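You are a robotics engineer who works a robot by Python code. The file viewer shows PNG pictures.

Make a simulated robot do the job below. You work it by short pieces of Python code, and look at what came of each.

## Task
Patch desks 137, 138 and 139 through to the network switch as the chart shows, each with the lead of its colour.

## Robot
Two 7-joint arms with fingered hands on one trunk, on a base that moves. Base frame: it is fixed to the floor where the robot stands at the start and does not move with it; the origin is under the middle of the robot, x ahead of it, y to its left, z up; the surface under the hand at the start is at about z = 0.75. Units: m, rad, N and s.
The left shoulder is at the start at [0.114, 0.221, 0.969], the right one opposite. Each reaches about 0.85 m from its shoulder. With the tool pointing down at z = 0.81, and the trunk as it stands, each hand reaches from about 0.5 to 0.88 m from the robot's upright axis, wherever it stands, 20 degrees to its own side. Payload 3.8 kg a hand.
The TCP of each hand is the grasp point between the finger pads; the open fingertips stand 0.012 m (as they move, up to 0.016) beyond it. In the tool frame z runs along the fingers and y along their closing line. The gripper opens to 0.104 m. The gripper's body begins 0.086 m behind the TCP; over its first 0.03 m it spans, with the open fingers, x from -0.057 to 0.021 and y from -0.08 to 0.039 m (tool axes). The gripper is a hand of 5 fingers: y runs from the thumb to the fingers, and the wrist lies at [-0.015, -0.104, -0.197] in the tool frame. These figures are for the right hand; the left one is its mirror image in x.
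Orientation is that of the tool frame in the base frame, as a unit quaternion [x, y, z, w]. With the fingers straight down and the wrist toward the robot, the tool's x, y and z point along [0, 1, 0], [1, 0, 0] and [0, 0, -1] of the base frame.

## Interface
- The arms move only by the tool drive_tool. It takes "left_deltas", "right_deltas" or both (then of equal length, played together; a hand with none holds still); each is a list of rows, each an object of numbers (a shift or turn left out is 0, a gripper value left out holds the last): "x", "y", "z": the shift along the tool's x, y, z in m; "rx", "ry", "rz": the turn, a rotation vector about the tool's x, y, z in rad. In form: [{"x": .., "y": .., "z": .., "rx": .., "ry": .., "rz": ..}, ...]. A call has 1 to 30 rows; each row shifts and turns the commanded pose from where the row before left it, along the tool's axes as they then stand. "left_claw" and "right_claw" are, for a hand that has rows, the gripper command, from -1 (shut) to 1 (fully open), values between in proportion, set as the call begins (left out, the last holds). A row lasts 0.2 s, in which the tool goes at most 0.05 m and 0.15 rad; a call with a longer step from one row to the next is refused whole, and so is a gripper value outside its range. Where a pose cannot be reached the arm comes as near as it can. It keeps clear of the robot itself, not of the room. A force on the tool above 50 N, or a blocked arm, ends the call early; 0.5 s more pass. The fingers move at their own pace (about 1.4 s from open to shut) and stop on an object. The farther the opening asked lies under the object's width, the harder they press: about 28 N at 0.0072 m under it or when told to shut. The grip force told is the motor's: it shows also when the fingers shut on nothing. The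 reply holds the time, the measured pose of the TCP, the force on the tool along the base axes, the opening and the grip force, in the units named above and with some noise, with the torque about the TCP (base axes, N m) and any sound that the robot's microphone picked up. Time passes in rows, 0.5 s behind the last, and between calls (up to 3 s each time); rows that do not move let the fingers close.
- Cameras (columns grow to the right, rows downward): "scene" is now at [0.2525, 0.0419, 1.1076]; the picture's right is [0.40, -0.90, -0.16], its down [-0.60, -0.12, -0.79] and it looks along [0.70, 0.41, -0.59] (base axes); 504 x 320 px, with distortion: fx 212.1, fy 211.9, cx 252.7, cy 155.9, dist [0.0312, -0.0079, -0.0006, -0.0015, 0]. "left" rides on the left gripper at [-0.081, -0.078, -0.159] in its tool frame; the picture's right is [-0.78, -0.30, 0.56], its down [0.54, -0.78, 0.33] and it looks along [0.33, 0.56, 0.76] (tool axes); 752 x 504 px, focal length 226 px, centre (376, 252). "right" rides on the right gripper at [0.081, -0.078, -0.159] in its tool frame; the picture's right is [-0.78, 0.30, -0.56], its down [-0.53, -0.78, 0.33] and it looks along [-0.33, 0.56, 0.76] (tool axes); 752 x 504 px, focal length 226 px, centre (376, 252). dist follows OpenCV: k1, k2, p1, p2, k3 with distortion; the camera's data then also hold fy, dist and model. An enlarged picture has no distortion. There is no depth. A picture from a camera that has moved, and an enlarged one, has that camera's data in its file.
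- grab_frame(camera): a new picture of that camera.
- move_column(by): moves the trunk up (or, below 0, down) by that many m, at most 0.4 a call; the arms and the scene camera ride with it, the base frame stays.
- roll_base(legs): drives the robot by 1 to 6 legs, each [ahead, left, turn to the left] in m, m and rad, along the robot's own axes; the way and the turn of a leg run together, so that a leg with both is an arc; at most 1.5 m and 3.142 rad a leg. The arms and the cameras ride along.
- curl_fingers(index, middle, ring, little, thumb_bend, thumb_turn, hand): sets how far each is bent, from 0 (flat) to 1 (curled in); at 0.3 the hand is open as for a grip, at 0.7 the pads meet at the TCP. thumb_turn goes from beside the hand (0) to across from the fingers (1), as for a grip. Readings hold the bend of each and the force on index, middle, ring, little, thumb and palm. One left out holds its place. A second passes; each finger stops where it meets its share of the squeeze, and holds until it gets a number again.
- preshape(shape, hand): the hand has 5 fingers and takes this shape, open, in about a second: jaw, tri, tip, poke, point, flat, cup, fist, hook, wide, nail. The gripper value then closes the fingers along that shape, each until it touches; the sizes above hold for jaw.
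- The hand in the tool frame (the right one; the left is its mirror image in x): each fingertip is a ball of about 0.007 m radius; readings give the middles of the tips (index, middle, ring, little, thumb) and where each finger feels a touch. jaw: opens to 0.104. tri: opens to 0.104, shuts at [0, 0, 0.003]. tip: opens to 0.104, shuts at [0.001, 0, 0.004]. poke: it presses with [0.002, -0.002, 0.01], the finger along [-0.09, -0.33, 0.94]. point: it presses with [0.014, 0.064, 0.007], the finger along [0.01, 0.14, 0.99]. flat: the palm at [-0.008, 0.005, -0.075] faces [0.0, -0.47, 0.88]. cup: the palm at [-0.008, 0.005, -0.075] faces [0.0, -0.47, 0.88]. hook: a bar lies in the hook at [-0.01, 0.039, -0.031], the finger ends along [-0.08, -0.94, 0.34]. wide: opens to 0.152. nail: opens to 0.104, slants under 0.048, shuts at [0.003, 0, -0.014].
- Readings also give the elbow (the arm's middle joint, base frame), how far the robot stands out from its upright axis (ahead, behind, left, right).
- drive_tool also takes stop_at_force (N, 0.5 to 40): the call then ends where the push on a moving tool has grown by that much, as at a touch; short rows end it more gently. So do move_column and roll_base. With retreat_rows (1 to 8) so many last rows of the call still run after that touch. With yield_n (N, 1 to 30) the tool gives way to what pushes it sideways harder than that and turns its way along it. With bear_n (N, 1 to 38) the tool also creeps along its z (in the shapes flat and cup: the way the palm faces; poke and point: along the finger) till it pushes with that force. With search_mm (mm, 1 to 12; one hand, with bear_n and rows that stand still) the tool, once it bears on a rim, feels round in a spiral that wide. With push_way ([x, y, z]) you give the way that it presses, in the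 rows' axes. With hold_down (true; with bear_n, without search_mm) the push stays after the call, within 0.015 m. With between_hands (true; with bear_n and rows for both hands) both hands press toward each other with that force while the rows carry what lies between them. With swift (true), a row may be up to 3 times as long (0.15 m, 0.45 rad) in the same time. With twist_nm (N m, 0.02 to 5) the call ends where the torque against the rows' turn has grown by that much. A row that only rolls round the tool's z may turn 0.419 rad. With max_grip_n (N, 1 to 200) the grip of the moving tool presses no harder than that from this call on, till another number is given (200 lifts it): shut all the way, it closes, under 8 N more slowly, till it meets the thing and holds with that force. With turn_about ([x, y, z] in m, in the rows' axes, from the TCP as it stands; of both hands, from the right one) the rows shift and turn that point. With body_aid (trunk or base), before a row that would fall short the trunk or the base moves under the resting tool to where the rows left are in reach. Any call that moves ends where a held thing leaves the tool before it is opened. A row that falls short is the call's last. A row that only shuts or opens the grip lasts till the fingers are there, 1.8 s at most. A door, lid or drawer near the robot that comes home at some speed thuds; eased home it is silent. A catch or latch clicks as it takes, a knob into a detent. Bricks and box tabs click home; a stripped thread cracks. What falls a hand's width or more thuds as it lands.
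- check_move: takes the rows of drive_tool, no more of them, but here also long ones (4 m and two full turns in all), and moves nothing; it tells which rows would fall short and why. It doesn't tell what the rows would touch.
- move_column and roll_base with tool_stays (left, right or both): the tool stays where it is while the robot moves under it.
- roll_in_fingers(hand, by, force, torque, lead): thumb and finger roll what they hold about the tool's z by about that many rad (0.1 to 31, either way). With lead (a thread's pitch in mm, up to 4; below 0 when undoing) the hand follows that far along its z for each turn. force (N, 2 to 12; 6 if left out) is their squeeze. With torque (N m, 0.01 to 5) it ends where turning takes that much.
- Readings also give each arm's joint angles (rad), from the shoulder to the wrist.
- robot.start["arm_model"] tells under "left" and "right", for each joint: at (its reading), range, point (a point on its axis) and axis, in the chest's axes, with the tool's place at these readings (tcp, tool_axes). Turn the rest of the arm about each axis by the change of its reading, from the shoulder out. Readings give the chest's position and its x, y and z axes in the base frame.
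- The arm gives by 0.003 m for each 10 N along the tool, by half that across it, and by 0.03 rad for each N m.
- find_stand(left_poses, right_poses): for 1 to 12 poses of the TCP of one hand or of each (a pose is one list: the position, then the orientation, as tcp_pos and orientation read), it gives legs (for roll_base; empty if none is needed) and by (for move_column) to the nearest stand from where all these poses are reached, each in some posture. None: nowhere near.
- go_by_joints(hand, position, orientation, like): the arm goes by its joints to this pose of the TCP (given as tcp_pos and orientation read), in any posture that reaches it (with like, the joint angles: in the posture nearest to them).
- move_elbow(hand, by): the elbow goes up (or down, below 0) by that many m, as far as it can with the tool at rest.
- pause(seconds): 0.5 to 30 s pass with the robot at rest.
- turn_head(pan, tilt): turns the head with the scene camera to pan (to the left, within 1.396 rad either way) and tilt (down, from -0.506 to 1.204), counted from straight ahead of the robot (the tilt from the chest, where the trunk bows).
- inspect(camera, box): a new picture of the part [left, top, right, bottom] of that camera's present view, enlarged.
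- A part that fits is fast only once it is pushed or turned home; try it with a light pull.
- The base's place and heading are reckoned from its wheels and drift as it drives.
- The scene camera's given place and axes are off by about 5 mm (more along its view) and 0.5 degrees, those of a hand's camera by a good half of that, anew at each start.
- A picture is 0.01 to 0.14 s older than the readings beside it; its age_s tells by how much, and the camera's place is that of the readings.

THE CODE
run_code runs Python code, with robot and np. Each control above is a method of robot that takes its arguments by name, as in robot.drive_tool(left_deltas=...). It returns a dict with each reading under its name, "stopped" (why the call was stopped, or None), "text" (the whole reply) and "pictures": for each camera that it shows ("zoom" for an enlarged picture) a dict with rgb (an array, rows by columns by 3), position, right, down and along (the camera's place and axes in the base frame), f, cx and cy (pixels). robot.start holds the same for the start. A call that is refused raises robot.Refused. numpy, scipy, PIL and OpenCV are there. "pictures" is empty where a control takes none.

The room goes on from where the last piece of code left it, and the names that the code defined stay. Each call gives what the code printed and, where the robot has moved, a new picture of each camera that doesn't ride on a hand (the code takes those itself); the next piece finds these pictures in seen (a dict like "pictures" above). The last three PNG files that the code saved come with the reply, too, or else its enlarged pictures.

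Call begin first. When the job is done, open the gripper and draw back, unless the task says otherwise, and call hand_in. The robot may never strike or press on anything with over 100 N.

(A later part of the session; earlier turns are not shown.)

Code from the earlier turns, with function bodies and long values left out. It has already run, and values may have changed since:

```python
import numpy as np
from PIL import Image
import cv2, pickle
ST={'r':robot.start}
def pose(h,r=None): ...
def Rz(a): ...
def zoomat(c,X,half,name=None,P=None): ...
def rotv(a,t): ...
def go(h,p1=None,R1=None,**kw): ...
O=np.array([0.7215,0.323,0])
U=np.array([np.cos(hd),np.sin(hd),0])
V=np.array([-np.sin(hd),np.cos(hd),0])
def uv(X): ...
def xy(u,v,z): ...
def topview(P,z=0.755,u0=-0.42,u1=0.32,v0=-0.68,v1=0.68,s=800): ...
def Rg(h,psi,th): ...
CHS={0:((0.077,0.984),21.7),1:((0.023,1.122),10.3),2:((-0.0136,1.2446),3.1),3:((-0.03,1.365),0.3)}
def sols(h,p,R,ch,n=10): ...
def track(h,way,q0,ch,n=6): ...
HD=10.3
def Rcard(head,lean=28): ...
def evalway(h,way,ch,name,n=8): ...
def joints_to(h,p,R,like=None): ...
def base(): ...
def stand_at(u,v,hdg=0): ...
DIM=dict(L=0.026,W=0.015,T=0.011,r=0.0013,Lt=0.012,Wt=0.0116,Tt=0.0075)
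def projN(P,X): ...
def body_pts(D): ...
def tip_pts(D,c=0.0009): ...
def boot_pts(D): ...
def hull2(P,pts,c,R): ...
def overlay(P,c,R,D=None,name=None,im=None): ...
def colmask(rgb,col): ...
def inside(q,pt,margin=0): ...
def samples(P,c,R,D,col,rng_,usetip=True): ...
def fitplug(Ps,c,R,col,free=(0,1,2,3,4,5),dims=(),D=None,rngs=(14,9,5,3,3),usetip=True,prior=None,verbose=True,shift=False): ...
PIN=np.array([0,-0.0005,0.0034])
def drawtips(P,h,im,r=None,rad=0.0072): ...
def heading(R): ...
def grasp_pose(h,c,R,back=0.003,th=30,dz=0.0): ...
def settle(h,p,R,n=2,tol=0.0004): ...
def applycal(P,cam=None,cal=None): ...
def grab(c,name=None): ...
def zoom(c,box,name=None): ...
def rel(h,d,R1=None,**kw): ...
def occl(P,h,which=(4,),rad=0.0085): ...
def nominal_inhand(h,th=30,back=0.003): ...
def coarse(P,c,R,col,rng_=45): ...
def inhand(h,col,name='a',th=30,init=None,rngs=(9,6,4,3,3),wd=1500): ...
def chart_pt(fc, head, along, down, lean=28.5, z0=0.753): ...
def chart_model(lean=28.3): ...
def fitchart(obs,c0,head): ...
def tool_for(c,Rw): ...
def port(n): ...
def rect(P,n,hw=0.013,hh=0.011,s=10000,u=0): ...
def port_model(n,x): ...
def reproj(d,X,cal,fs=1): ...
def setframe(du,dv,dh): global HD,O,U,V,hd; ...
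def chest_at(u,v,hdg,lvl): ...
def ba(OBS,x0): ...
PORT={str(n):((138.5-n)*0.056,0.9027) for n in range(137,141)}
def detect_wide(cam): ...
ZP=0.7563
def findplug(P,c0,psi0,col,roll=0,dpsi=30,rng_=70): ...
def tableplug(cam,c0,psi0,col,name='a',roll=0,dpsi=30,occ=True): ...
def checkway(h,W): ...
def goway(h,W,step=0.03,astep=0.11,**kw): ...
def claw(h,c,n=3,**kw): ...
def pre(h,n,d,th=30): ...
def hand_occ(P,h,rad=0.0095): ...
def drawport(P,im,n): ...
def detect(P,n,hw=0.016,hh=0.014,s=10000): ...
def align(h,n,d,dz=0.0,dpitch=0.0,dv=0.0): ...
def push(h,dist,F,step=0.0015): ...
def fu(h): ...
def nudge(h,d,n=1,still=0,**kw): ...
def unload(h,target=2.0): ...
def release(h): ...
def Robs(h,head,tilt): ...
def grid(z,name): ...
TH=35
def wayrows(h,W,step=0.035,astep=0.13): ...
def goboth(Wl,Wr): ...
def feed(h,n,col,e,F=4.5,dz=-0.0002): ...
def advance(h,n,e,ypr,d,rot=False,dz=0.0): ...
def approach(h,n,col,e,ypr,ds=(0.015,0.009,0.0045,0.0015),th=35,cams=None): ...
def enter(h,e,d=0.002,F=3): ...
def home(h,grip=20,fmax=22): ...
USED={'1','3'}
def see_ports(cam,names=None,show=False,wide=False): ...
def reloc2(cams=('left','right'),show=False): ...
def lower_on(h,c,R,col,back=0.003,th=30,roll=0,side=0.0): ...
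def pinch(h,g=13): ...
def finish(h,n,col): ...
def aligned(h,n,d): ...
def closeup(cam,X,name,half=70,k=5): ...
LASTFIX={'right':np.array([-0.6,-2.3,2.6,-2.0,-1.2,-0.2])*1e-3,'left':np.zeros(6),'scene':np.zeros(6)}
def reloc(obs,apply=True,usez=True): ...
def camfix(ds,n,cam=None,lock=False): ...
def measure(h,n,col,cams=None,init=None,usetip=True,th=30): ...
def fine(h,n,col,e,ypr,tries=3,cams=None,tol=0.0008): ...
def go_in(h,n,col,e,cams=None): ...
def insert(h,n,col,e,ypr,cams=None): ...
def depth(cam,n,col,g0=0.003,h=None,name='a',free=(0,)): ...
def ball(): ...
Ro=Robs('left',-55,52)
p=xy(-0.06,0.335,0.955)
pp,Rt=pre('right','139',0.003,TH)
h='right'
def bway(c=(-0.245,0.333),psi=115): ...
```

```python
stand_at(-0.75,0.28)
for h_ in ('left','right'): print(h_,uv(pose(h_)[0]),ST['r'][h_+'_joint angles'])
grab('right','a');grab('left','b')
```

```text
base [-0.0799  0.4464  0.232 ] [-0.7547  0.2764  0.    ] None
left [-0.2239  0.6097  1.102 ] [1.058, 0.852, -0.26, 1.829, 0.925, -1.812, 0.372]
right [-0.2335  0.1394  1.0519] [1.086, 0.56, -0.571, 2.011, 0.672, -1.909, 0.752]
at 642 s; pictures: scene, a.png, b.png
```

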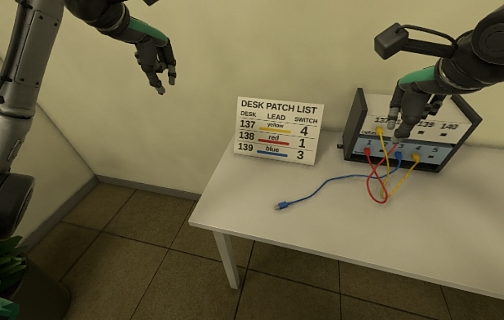

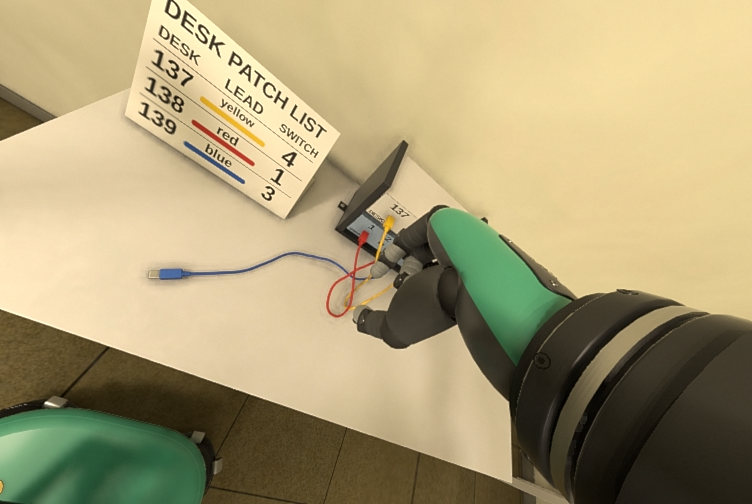

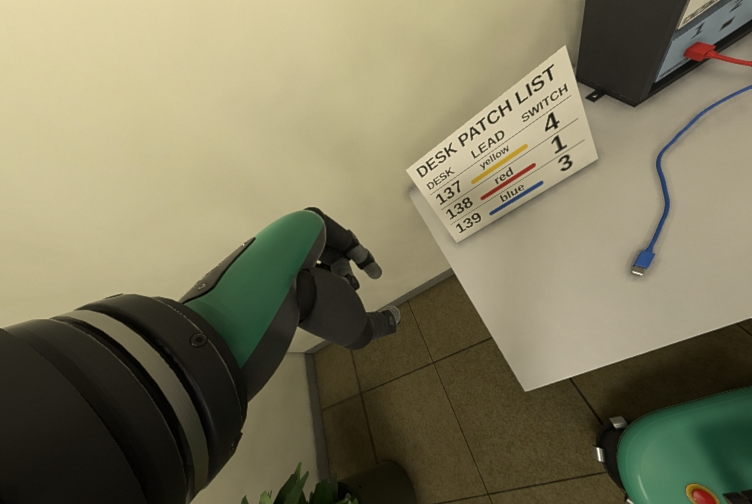

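```python
Wl=[(xy(-0.14,0.45,1.06),Robs('left',-30,30)),(xy(-0.07,0.335,0.985),Robs('left',-55,50))]
pp,Rt=pre('right','139',0.035,TH)
Wr=[(xy(-0.17,0.03,1.02),Rg('right',HD+45,20)),(pp+[0,0,0.04],Rt)]
print(checkway('left',Wl),checkway('right',Wr+[(pp,Rt),pre('right','139',-0.014,TH)]))
claw('right',-0.42,2)
goway('left',Wl);goway('right',Wr)
grab('right','a');grab('left','b')
obs=[see_ports(c,wide=True,show=True) for c in ('left','right','scene')]
```

```text
7 every row is in reach
12 every row is in reach
True True
left t 645.5 at [-0.0709  0.3345  0.9832] err mm [-0.8 -0.7 -1.8] deg 0.56 F [0.6, 0.0, -0.2] g 0.1 q [0.855, 0.246, -0.297, 1.199, 1.637, -0.855, -1.143]
right t 649.3 at [-0.0639 -0.0288  0.9494] err mm [ 0.9 -0.1  0.6] deg 0.3 F [-0.2, -0.7, 0.7] g 0.0 q [0.974, 0.407, -0.536, 1.374, -0.12, -1.674, 2.007]
left 139 [0.  2.6 1.1] [12.9   8.89] 0.94
left 140 [0.  3.3 1.2] [12.81  8.83] 0.94
left 2 [-0.   1.4  1.5] [12.77  8.92] 0.97
right 139 [0.  2.1 6.1] [12.57  8.67] 0.95
right 140 [0.3 3.8 7. ] [12.48  8.63] 0.95
right 2 [ 1.3 -0.3  2.7] [12.95  8.7 ] 0.95
right 5 [2.2 1.5 5.3] [12.59  8.51] 0.93
scene 2 [-0.   3.   5.8] [12.8   8.83] 0.85
scene 5 [0.  5.1 8. ] [12.75  8.91] 0.96
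at 649 s; pictures: scene, a.png, b.png
```

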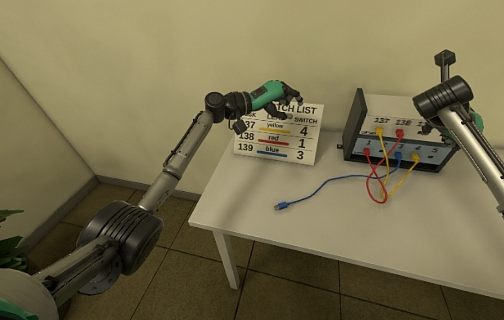

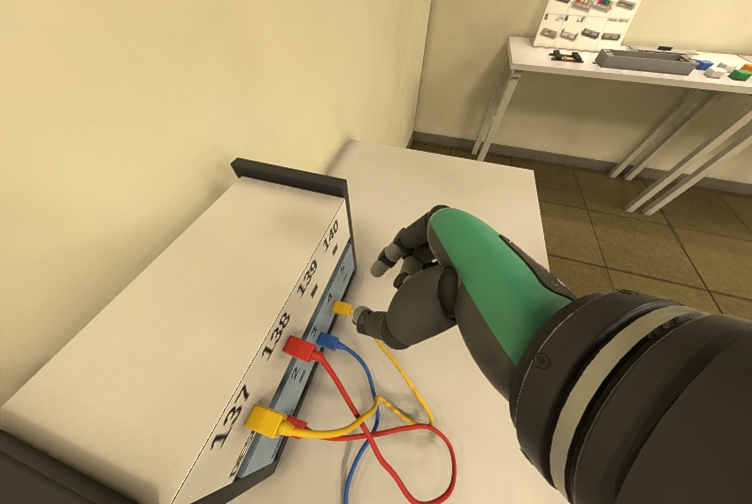

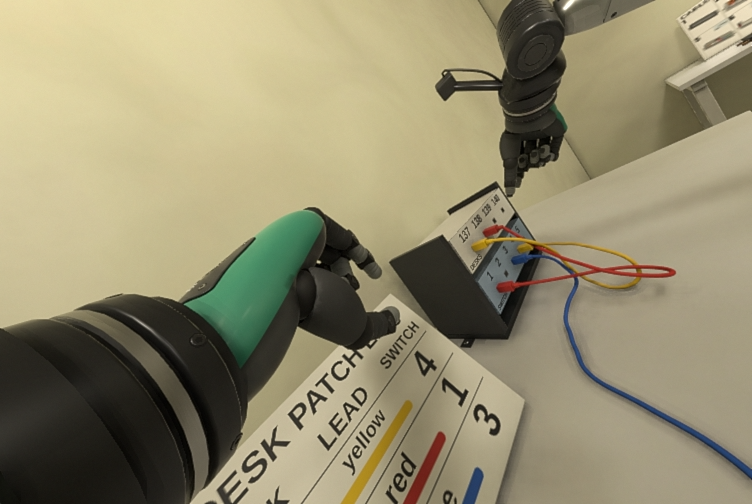

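```python
reloc2();reloc2(show=True)
goway('right',[pre('right','139',0.025,TH)],step=0.012,stop_at_force=3)
obs=[see_ports(c,wide=True,show=True) for c in ('left','right')]
zoomat('left',port('139')-U*0.03,42,'a');zoomat('right',port('139')-U*0.03,60,'b')
```

```text
reloc du,dv mm [ 2.   -0.59] dh deg 0.45 per view [-0.5 -0.3  0.2  0.5  0.3  0.3] rms 0.18 n [3, 4]
left 139 [ 0.  -1.2 -0.1] [13.21  8.97] 0.93
left 140 [ 0.  -2.  -0.2] [13.21  8.95] 0.93
left 2 [ 0.  -0.8  0. ] [13.    8.99] 0.97
right 139 [0.  0.7 0.9] [12.96  8.84] 0.94
right 140 [-3.   5.5  8.6] [12.52  8.59] 0.95
right 2 [-0.1  0.2  1.9] [13.    8.76] 0.96
right 5 [ 1.  -0.2  0.5] [12.93  8.69] 0.95
reloc du,dv mm [ 0.01 -0.04] dh deg 0.0 per view [-0.5 -0.3  0.2  0.5  0.3  0.3] rms 0.18 n [3, 4]
right t 651.4 at [-0.0553 -0.0285  0.9082] err mm [-0.4 -0.1 -0.6] deg 0.51 F [-0.7, 0.5, 0.6] g 0.1 q [0.955, 0.377, -0.55, 1.267, -0.143, -1.571, 2.037]
left 139 [ 0.  -0.8 -0. ] [13.2   8.96] 0.93
left 140 [ 0.  -1.7 -0.1] [13.2   8.92] 0.93
left 2 [-0.  -0.4  0.1] [12.99  8.98] 0.97
right 139 [ 0.  -1.6 -1.9] [13.21  9.04] 0.92
right 140 [-3.   2.8  5.5] [12.69  8.66] 0.95
right 2 [-1.5 -0.5  2.2] [13.01  8.79] 0.96
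right 5 [-0.4 -1.3  0.5] [12.98  8.79] 0.95
at 651 s; pictures: scene, a.png, b.png
```

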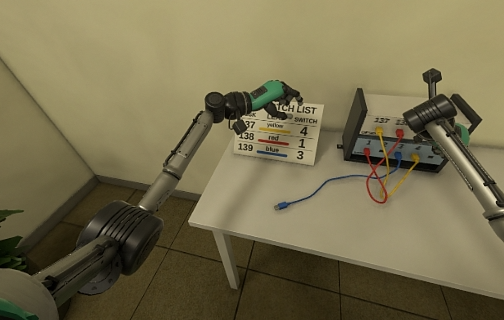

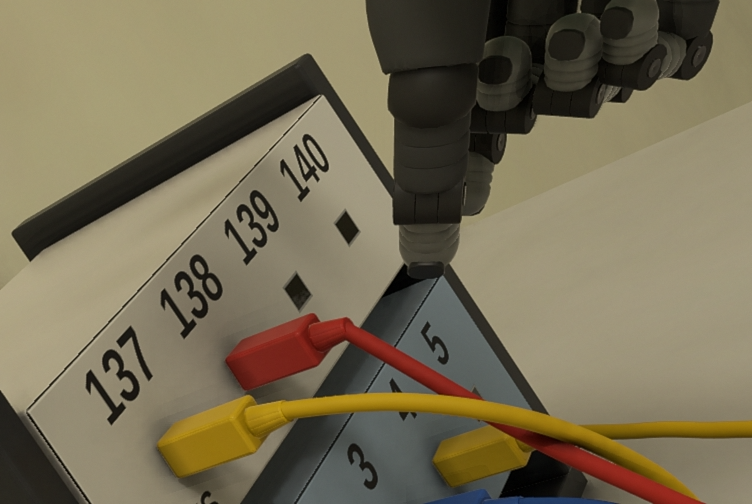

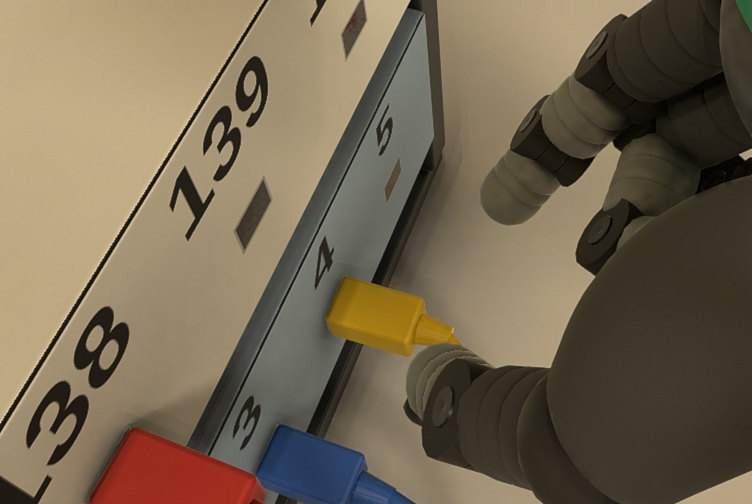

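```python
h='right'
goway('left',[(xy(-0.07,0.335,1.005),Robs('left',-55,48))])
pg,Rt=grasp_pose(h,xy(-0.245,0.333,ZP),Rz(HD+115),0.003,TH)
ax=Rz(HD+115)[:,0]
W=[(xy(-0.12,-0.01,0.96),Rg(h,HD+10,TH)),(xy(-0.22,0.12,0.95),Rg(h,HD+60,TH)),(xy(-0.24,0.25,0.88),Rg(h,HD+100,TH)),(pg-ax*0.03+[0,0,0.06],Rt)]
if checkway(h,W): goway(h,W)
zl=zoomat('left',xy(-0.245,0.333,ZP),42,'c')
c,R,z=tableplug(h,xy(-0.245,0.333,ZP),HD+115,'blue','a')
print(uv(c),heading(R)-HD)
c9,R9,z=tableplug(h,xy(-0.245,0.333,ZP),HD+115,'blue','b',roll=90)
```

```text
left t 652.1 at [-0.0707  0.3358  1.005 ] err mm [-0.9  0.6  0. ] deg 0.15 F [0.5, 0.0, 0.3] g 0.0 q [0.89, 0.278, -0.335, 1.251, 1.564, -0.845, -1.007]
13 every row is in reach
right t 656.7 at [-0.2286  0.3039  0.8157] err mm [ 0.6  2.6 -3.4] deg 0.29 F [-0.5, 0.2, 0.3] g 0.0 q [0.728, 0.473, -0.784, 1.569, 1.101, -0.923, 0.365]
fit n [115] mad px 0.24 c [-0.2418  0.3313  0.7563] ypr [122.9   0.    0. ] {}
[-0.2418  0.3313  0.7563] 122.90870235717037
fit n [75] mad px 0.85 c [-0.2419  0.3306  0.7573] ypr [126.2   0.   90. ] {}
at 657 s; pictures: scene, c.png, a.png, b.png
```

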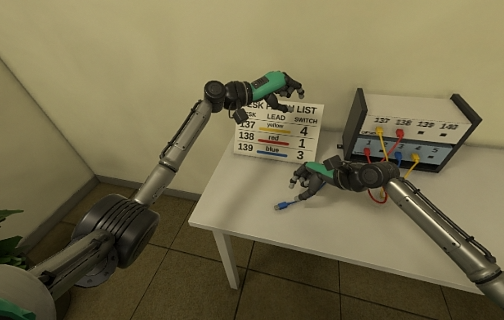

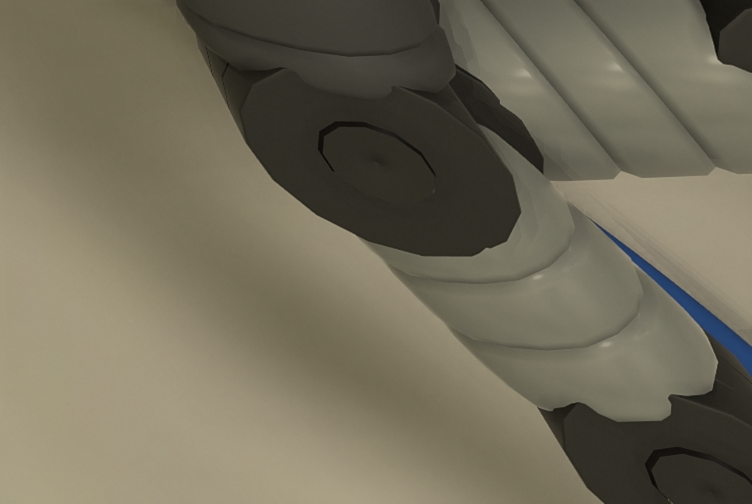

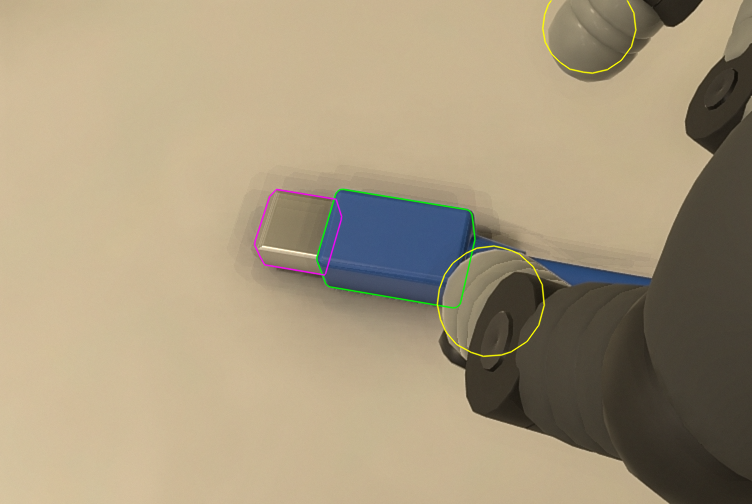

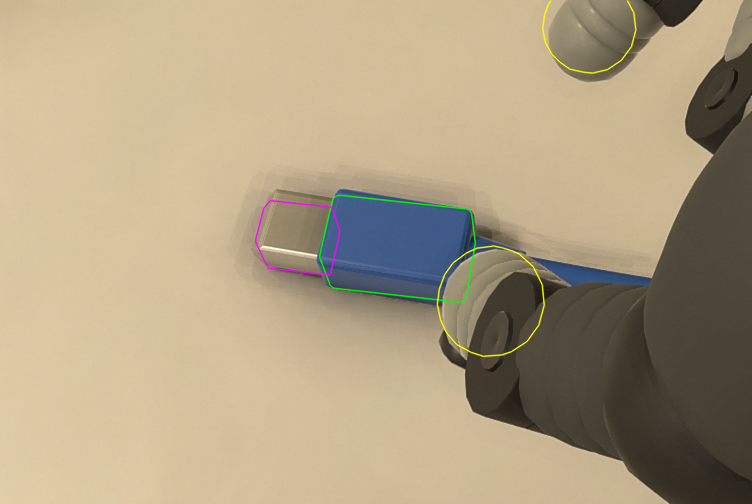

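```python
LOCK={};LASTFIX['left']=np.zeros(6);LASTFIX['right']=np.zeros(6)
c,R=lower_on(h,c,R,'blue',back=0.003,th=TH)
p,Q=pose(h);pp,Rt=pre(h,'139',0.03,TH)
WB=[(p+[0,0,0.02],Q),(xy(-0.235,0.305,0.80),Rg(h,HD+112,TH)),(xy(-0.205,0.22,0.87),Rg(h,HD+70,TH)),(xy(-0.16,0.11,0.94),Rg(h,HD+30,TH)),(xy(-0.11,0.0,0.945),Rg(h,HD+5,TH)),(pp+[0,0,0.012],Rt),(pp,Rt)]
print(checkway(h,WB+[pre(h,'139',-0.014,TH)]))
```

```text
fit n [118] mad px 0.25 c [-0.2415  0.3315  0.7563] ypr [123.2   0.    0. ] {}
   >> right joints allow a turn about the tool's z of: [2.094, -1.047]
   >> stopped in row 9 (right hand): the force on the tool changed by as much as was asked; the commanded pose now lies on the row's line, as far along as the tool got
right t 661.3 p [0.4163 0.6035 0.763 ] F [0.2, 0.0, 2.1] M [-0.01, 0.05, -0.01] w 0.0291 g 0.0 stop: stopped in row 9 (right hand): the force on the tool changed by as much as was asked; the commanded pose now lies on the row's line, as far along as the tool got
   err mm [ 2.6555 -0.6734  4.9149] deg 0.25
pinch [-0.2374  0.3277  0.7602] offset in plug frame [-5.4 -1.4  3.9] [0.1, 0.0, 0.0, 0.1, 2.2, 0.0]
17 every row is in reach
True
at 661 s; pictures: scene, a.png, b.png
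```

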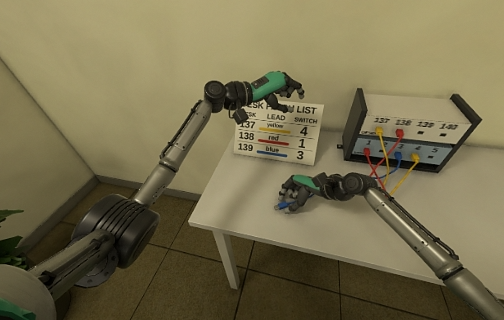

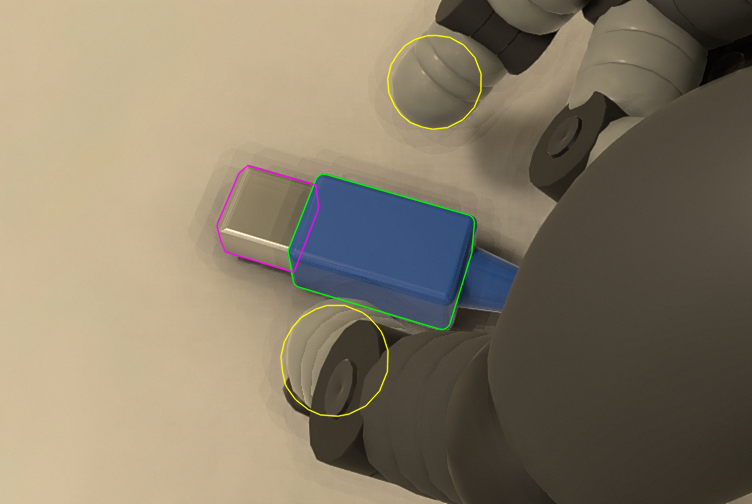

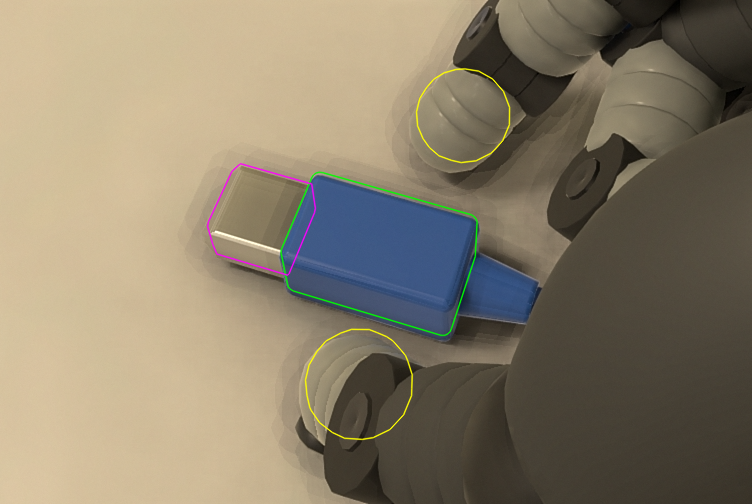

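```python
nudge(h,[0,0,0.002],1,0)
nudge(h,R[:,0]*0.0024+R[:,1]*0.0012,1,2)
c,R,z=tableplug(h,c,heading(R),'blue','a',dpsi=4)
p,Q=pose(h);print('offset',(R.T@(p+Q@PIN-c)*1000).round(1))
r=nudge(h,[0,0,-0.005],5,stop_at_force=2.0)
c,R,z=tableplug(h,c,heading(R),'blue','b',dpsi=4)
p,Q=pose(h);print('offset',(R.T@(p+Q@PIN-c)*1000).round(1),r[h+'_finger forces'],r[h+'_fingertips'])
```

```text
fit n [138] mad px 0.37 c [-0.2433  0.3306  0.7563] ypr [123.3   0.    0. ] {}
offset [-2.1 -2.3  3.9]
   >> stopped in row 4 (right hand): the force on the tool changed by as much as was asked; the commanded pose now lies on the row's line, as far along as the tool got
fit n [157] mad px 0.62 c [-0.241   0.3317  0.7563] ypr [123.1   0.    0. ] {}
offset [-0.5  1.   3.7] [0.0, 0.0, 0.0, 0.0, 0.2, 0.1] [[-0.0001, 0.0223, 0.0039], [-0.0083, -0.003, -0.0478], [-0.0245, -0.0072, -0.0563], [-0.0378, -0.0077, -0.0622], [0.0003, -0.0231, 0.003]]
at 664 s; pictures: scene, a.png, b.png
```

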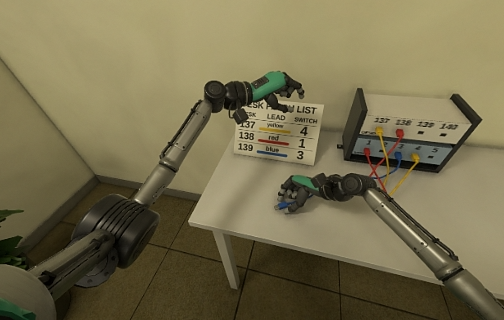

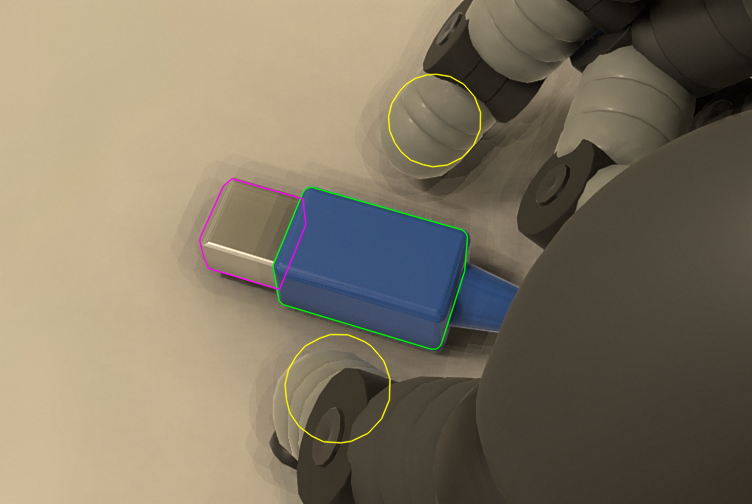

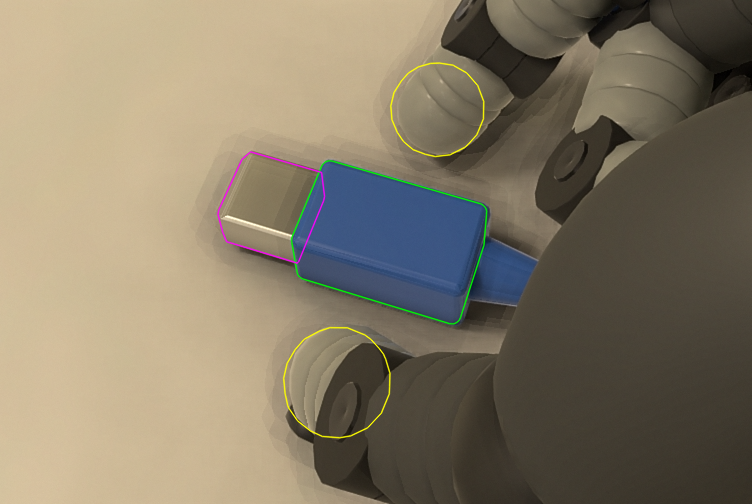

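```python
r=nudge(h,[0,0,0],1,1)
c,R,z=tableplug(h,c,heading(R),'blue','b',dpsi=4)
p,Q=pose(h);print('offset',(R.T@(p+Q@PIN-c)*1000).round(1),r[h+'_finger forces'],r[h+'_wrist_force'],r[h+'_joint angles'],uv(p))
print(uv(z['position']-Q@np.array([0.081,-0.078,-0.159])))
```

```text
fit n [157] mad px 0.58 c [-0.2409  0.3318  0.7563] ypr [123.1   0.    0. ] {}
offset [-0.5  1.7  3.6] [0.0, 0.0, 0.1, 0.0, 1.0, 0.0] [0.7, 0.2, 1.8] [0.726, 0.361, -0.826, 1.358, 1.229, -0.885, 0.072] [-0.2405  0.3291  0.7627]
[-0.2414  0.3241  0.7616]
at 665 s; pictures: scene, b.png
```

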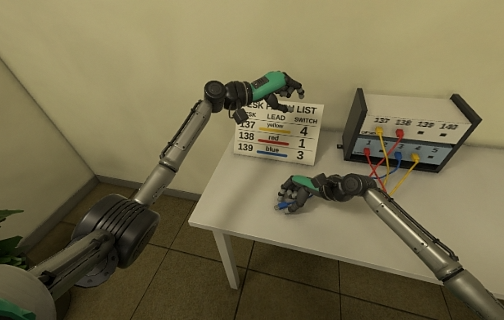

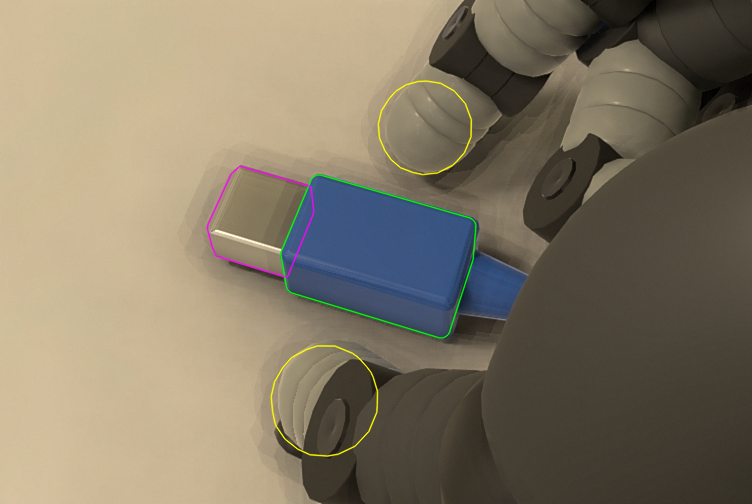

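```python
nudge(h,-R[:,0]*0.002-R[:,1]*0.0013+np.array([0,0,0.0007]),2,3)
c,R,z=tableplug(h,c,heading(R),'blue','b',dpsi=4);r=ST['r']
p,Q=pose(h);print('offset',(R.T@(p+Q@PIN-c)*1000).round(1),r[h+'_finger forces'],r[h+'_wrist_force'],r[h+'_joint angles'],uv(p))
```

```text
fit n [155] mad px 0.56 c [-0.2408  0.331   0.7563] ypr [123.   0.   0.] {}
offset [-2.8  0.2  5. ] [0.0, 0.0, 0.0, 0.0, 0.0, 0.0] [0.4, -0.2, 0.8] [0.73, 0.361, -0.822, 1.353, 1.234, -0.887, 0.065] [-0.238   0.3272  0.7641]
at 666 s; pictures: scene, b.png
```

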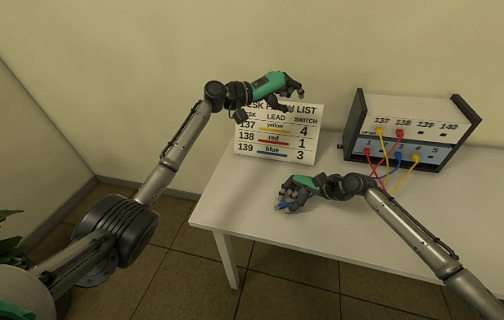

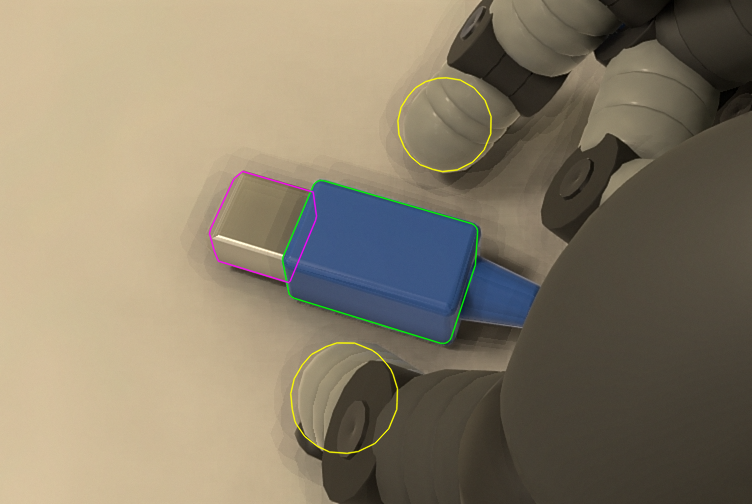

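```python
nudge(h,[0,0,-0.0009],1,1)
ok=pinch(h,13)
if ok:
    p,Q=pose(h);WB[0]=(p+[0,0,0.02],Q)
    goway(h,WB)
    e,ypr=measure(h,'139','blue',th=TH)
```

```text
grip 13.1 0.0141 [10.8, 0.0, 0.2, 0.0, 11.0, 0.0] [0.002, 0.0125, 0.0033] [0.0005, -0.0116, 0.0023]
right t 674.9 at [-0.0587 -0.0263  0.9115] err mm [0.6 2.4 2.7] deg 0.52 F [-0.1, -0.1, 0.3] g 12.8 q [0.895, 0.293, -0.408, 1.297, -0.279, -1.567, 1.948]
   right ['139', '140', '2', '5'] [-2.9 -2.2  0.4 -6.5  9.9 -0.2]
   left ['139', '140', '2'] [-0.1  0.   0.  -0.9 -1.8 -1. ]
fit n [91, 42] mad px 0.27 c [-0.05   -0.0258  0.9049] ypr [ 2.2 -3.1  1. ] {}
  TIP rel port (u,v,z) mm [-25.18   3.17   3.55] ypr [ 2.2 -3.1  1. ] pinch in plug [-5.4 -0.2  5.8] tilt 35.0
at 675 s; pictures: scene, a.png, b.png
```

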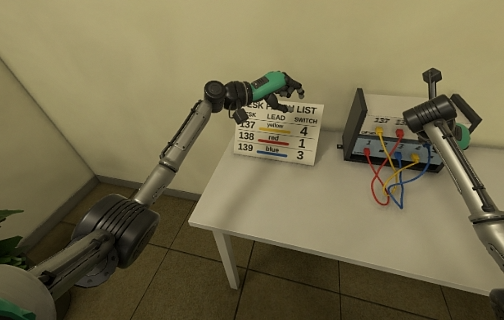

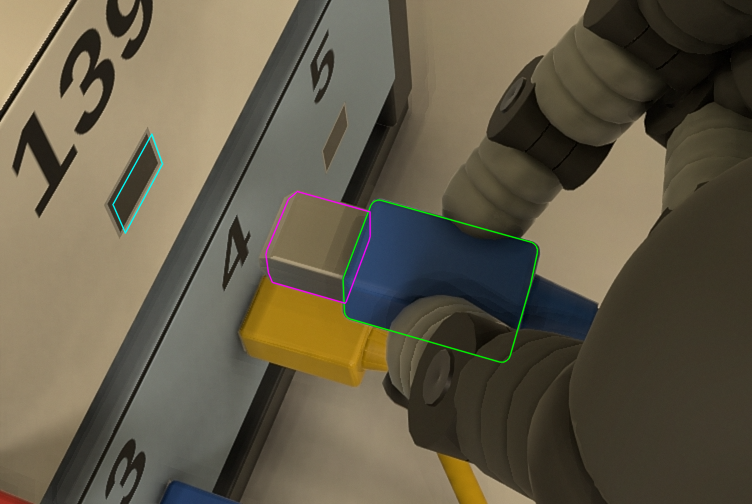

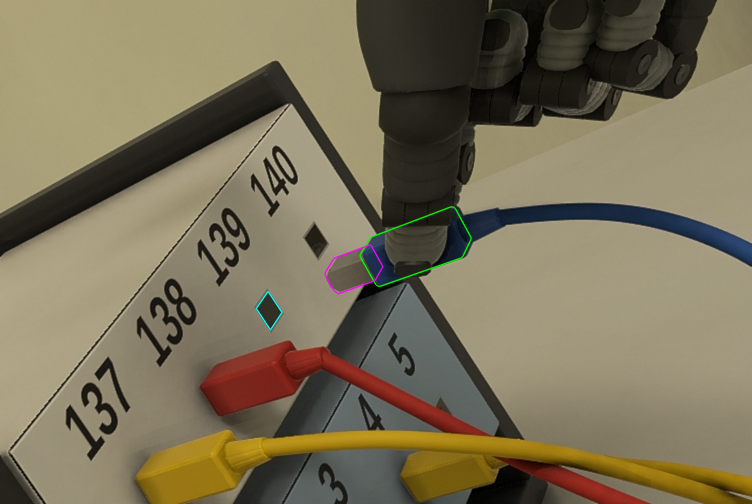

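```python
LASTFIX['right']=np.zeros(6);nudge(h,[0,0,0],1,0)
e,ypr=measure(h,'139','blue',th=TH)
e,ypr,ok=insert(h,'139','blue',e,ypr);print(ok)
```

```text
right ['139', '140', '2', '5'] [-0.6 -1.5  1.3 -4.7  2.2  0.8]
   left ['139', '140', '2'] [-0.1  0.1 -0.  -1.2 -2.  -1.3]
fit n [88, 44] mad px 0.27 c [-0.0506 -0.0258  0.9046] ypr [ 2.2 -3.3  1.1] {}
  TIP rel port (u,v,z) mm [-25.72   3.18   3.32] ypr [ 2.2 -3.3  1.1] pinch in plug [-4.3  0.1  5.7] tilt 35.0
   right ['139', '140', '2', '5'] [-1.9 -1.5  1.7 -6.2  1.5  1.5]
   left ['139', '140', '2'] [-0.   0.1 -0.1 -1.2 -2.1 -1.5]
fit n [90, 40] mad px 0.38 c [-0.0388 -0.0285  0.9023] ypr [ 0.  -0.5 -0.1] {}
  TIP rel port (u,v,z) mm [-13.95  -0.47  -0.17] ypr [ 0.  -0.5 -0.1] pinch in plug [-4.4 -1.6  6.8] tilt 31.8
   right ['139', '140', '2', '5'] [-1.7 -1.3  1.2 -7.   2.4  1. ]
   left ['139', '2'] [-0.1  0.1 -0.2 -1.  -2.1 -1.3]
fit n [95, 32] mad px 0.46 c [-0.0315 -0.0277  0.9028] ypr [ 0.3 -1.2  0.1] {}
  TIP rel port (u,v,z) mm [-6.56  0.38  0.65] ypr [ 0.3 -1.2  0.1] pinch in plug [-5.3 -2.1  4.7] tilt 31.8
   right ['139', '140', '2'] [-1.2 -2.1  1.3 -5.7  3.4  0.9]
   left ['2'] [-0.   0.1 -0.1 -1.2 -2.1 -1.5]
fit n [112, 33] mad px 0.39 c [-0.0284 -0.0283  0.9021] ypr [ 0.1 -0.9  0.1] {}
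  TIP rel port (u,v,z) mm [-3.52 -0.23 -0.22] ypr [ 0.1 -0.9  0.1] pinch in plug [-4.9 -0.3  4.1] tilt 31.7
  moved [4.8 0.1 2.2] Fu -0.6
   right ['140', '2'] [-1.6 -1.3  1.  -7.7  2.4  0.6]
   left ['2'] [-0.   0.1 -0.1 -1.2 -2.1 -1.5]
fit n [62, 20] mad px 0.23 c [-0.0236 -0.0279  0.9026] ypr [ 0.2 -1.1 -2. ] {}
  TIP rel port (u,v,z) mm [1.33 0.19 0.39] ypr [ 0.2 -1.1 -2. ] pinch in plug [-4.9 -1.2  6. ] tilt 31.7
   >> right joints allow a turn about the tool's z of: [0.524, -1.92]
  t 680.6 moved (u,v,z) mm [ 5.6 -1.2 -0.7] F(u,v,z) [-4.1 -0.4  0.2] g 12.9 w 0.0143 [0.002, 0.0125, 0.0033] [0.0009, -0.0116, 0.0025]
   right ['140', '2'] [-1.4 -1.5  1.1 -7.1  2.8  0.7]
   left ['2'] [-0.   0.1 -0.1 -1.2 -2.1 -1.5]
fit n [60, 17] mad px 0.24 c [-0.0196 -0.0284  0.9032] ypr [ 1.3  0.2 -2. ] {}
  TIP rel port (u,v,z) mm [5.34 0.2  0.43] ypr [ 1.3  0.2 -2. ] pinch in plug [-3.7 -1.9  3.9] tilt 31.6
True
at 681 s; pictures: scene, a.png, b.png
```

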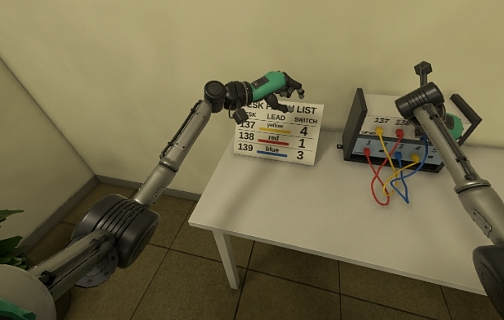

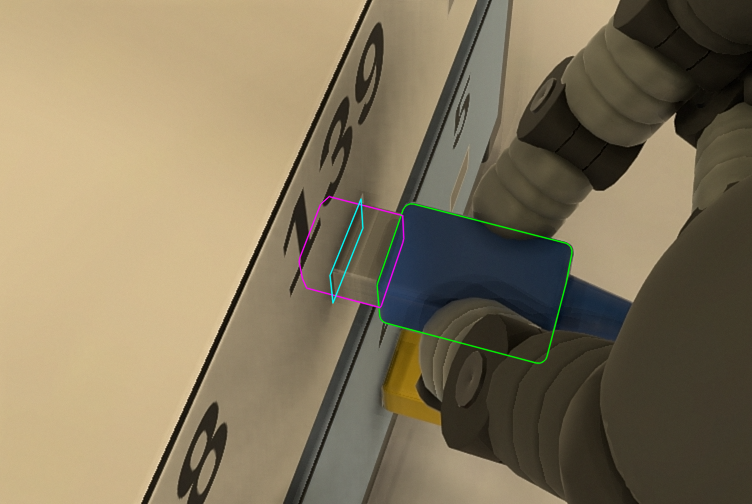

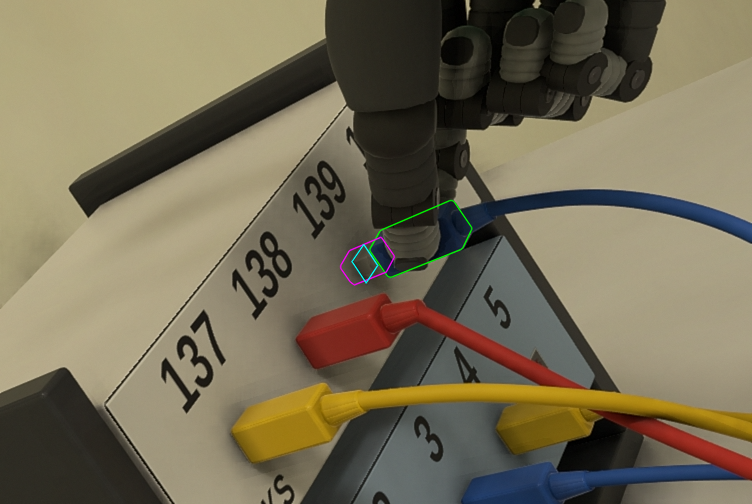

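```python
sn=home(h,grip=20)
zoomat('right',port('139')-U*0.012,42,'a');zoomat('left',port('139')-U*0.012,42,'b')
```

```text
>> right joints allow a turn about the tool's z of: [0.524, -1.92]
  t 682.4 moved (u,v,z) mm [1.9 0.1 1.1] F(u,v,z) [-6.1  0.3 -0.5] g 20.2 w 0.0124 [0.0016, 0.0115, 0.003] [0.0002, -0.0117, 0.0024]
   >> right joints allow a turn about the tool's z of: [0.524, -1.92]
  t 683.1 moved (u,v,z) mm [-0.6 -1.5 -0.6] F(u,v,z) [-8.6  0.4  0.3] g 19.8 w 0.0123 [0.0016, 0.0115, 0.003] [0.0002, -0.0117, 0.0024]
   >> right joints allow a turn about the tool's z of: [0.524, -1.92]
  t 683.8 moved (u,v,z) mm [1.  2.6 0.6] F(u,v,z) [-11.7  -0.1  -0.1] g 20.0 w 0.0122 [0.0016, 0.0115, 0.003] [0.0002, -0.0117, 0.0024]
   >> right joints allow a turn about the tool's z of: [0.349, -1.92]
   >> heard: snap
  t 684.7 moved (u,v,z) mm [ 4.5 -0.6 -0.4] F(u,v,z) [-10.1   0.1   1. ] g 20.1 w 0.0122 [0.0016, 0.0115, 0.003] [0.0006, -0.012, 0.0022]
   >> right joints allow a turn about the tool's z of: [0.349, -1.92]
  t 685.4 moved (u,v,z) mm [ 0.5 -0.1 -0.2] F(u,v,z) [-10.1   0.3  -0.1] g 19.8 w 0.0122 [0.0016, 0.0115, 0.003] [0.0006, -0.012, 0.0022]
snap True
at 685 s; pictures: scene, a.png, b.png
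```

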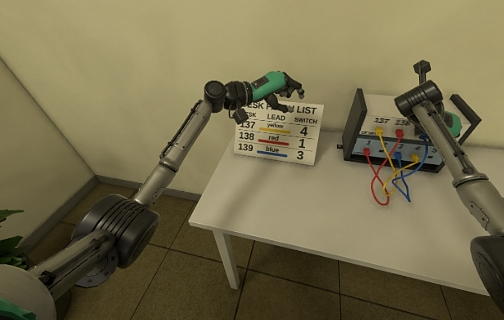

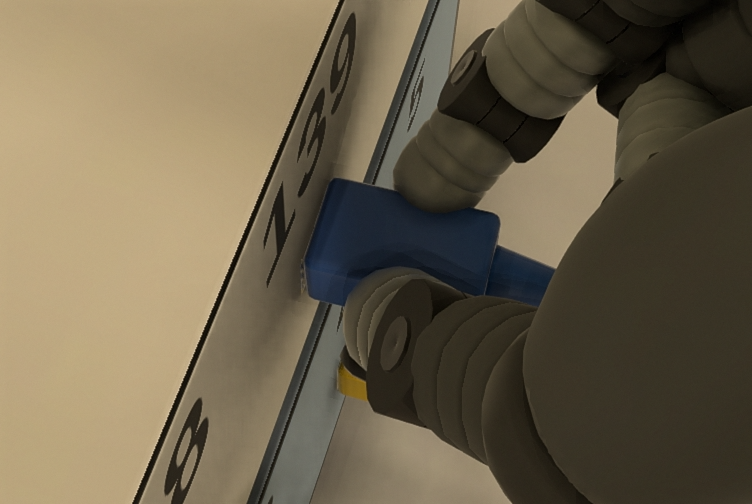

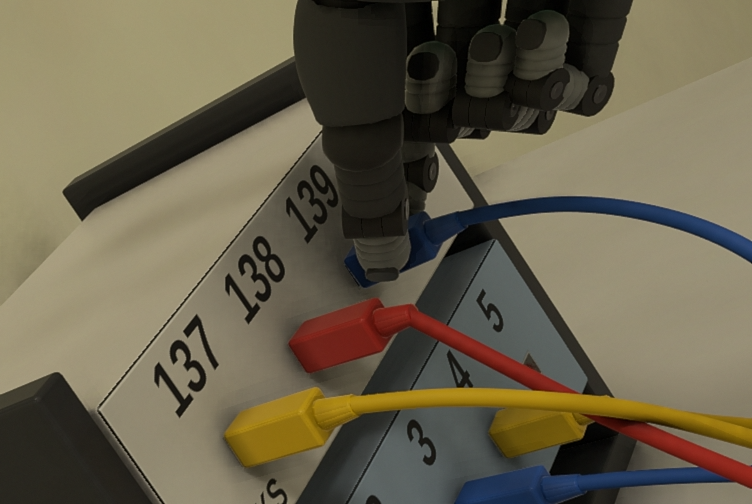

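```python
push(h,0.0012,5,step=0.0006)
finish(h,'139','blue')
print(USED,uv(pose(h)[0]))
for n_,nm in (('139','b'),('138','c')): closeup('right',port(n_)-U*0.01,nm,90,4)
```

```text
>> right joints allow a turn about the tool's z of: [0.349, -1.92]
  t 686.1 moved (u,v,z) mm [ 0.  -0.3  1. ] F(u,v,z) [-12.9   1.4   0.4] g 19.8 w 0.0122 [0.0016, 0.0115, 0.003] [0.0002, -0.0123, 0.0018]
   Fu -12.5 u -18.6
   Fu -7.5 u -20.0
   Fu -2.9 u -20.7
   Fu -2.5 u -21.0
   Fu 0.2 u -22.7
   Fu 1.7 u -22.8
   Fu 2.0 u -22.8
released 0.029 [0.0, 0.1, 0.0, 0.0, 0.1, 0.0]
fit n [47] mad px 0.5 c [-0.0123 -0.028   0.9025] ypr [-3.1  0.4 -0. ] {}
  ports ['2'] body front rel port mm [ 0.39 -0.69 -0.29]
{'138', '137', '139', '1', '3', '4'} [-0.0686 -0.03    0.9804]
at 696 s; pictures: scene, a.png, b.png, c.png
```

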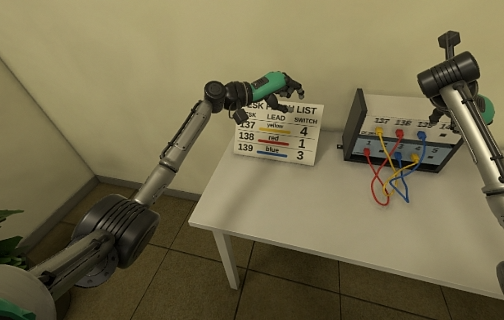

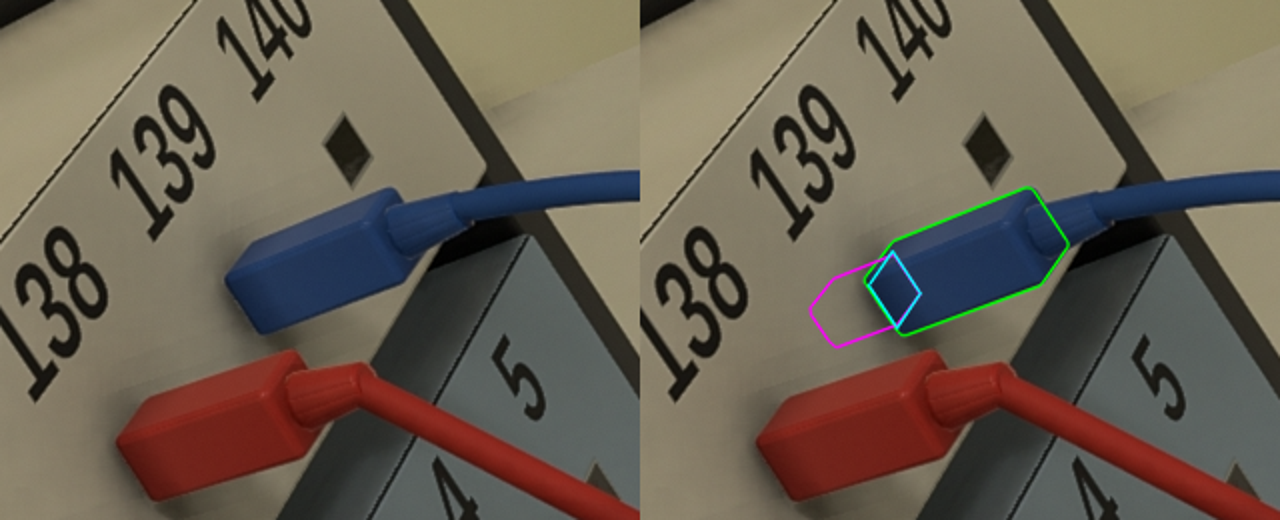

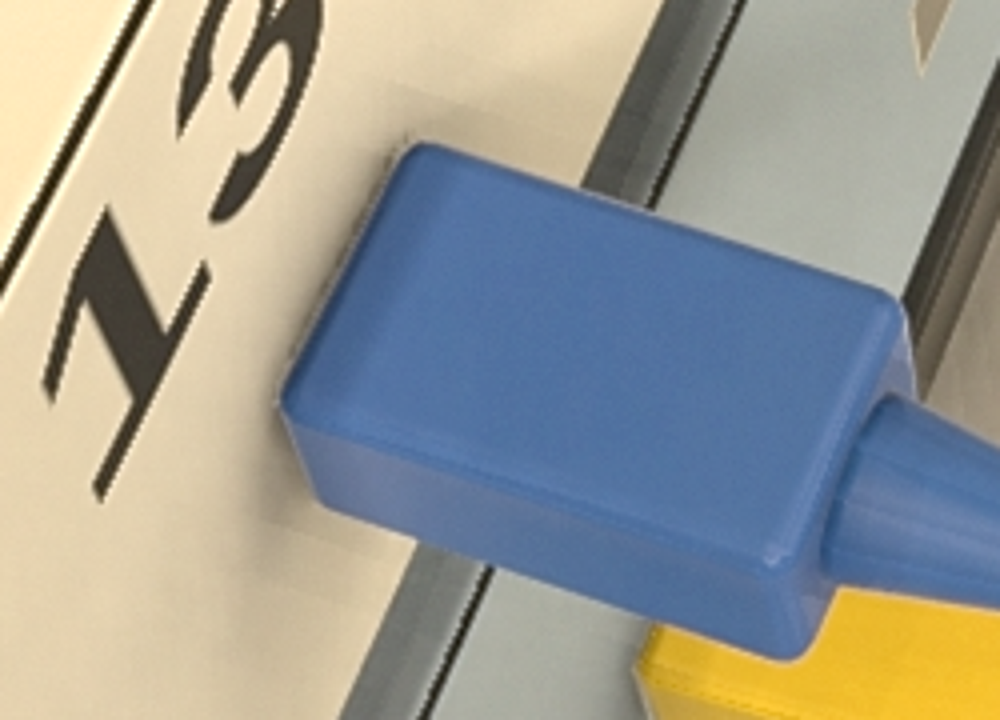

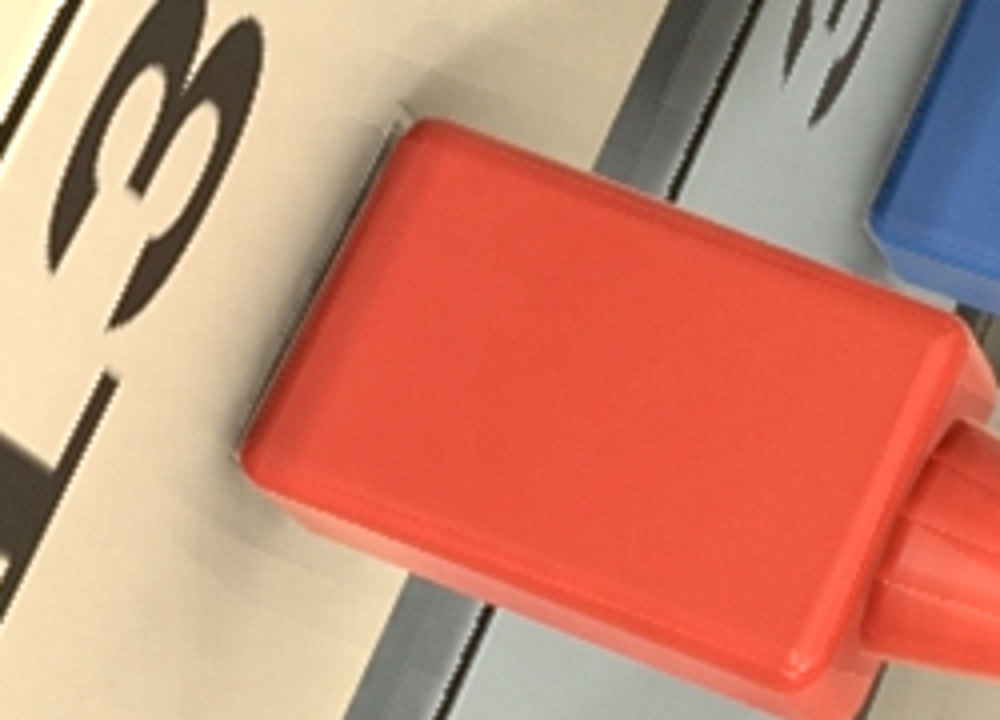

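```python
Rt=Rg('right',HD,12);cam=np.array([0.081,-0.078,-0.159])
print(uv(pose('right')[0]+pose('right')[1]@cam), uv(grab('right')['position']))
pt=xy(-0.001,0.06,1.135)-Rt@cam;print(uv(pt))
if checkway('right',[(pt,Rt)]): goway('right',[(pt,Rt)],step=0.02)
nudge('right',[0,0,0],1,1)
F=grab('right');print(uv(F['position']))
def ortho(cam,n,z,name=None,F=None,s=14000):
    P=zoomat(cam,port(n)-U*0.01,42,None,F)
    uu,vv=np.meshgrid(0.008-np.arange(int(0.040*s))/s,PORT[n][0]+0.014-np.arange(int(0.028*s))/s,indexing='ij')
    X=O+uu[...,None]*U+vv[...,None]*V+np.array([0,0,z])
    q=projN(P,X.reshape(-1,3)).reshape(*uu.shape,2).astype('f4')
    im=cv2.remap(P['rgb'],q[...,0],q[...,1],cv2.INTER_CUBIC)
    return im
ims=[ortho('right',n,0.9027+0.00635,F=F) for n in ('137','138','139')]
Image.fromarray(np.hstack(ims)).save('a.png')
zoomat('right',port('138')-U*0.01,100,'b')
```

```text
[-0.0809  0.0534  1.156 ] [-0.0828  0.0578  1.1535]
[-0.0472 -0.018   0.9626]
2 every row is in reach
right t 697.4 at [-0.0449 -0.0178  0.9611] err mm [ 2.2  0.7 -1.5] deg 0.54 F [-0.8, -1.0, 0.0] g 0.0 q [1.375, 0.117, -0.431, 0.648, -0.211, -1.721, 1.676]
[-0.0024  0.0639  1.1343]
at 698 s; pictures: scene, a.png, b.png
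```

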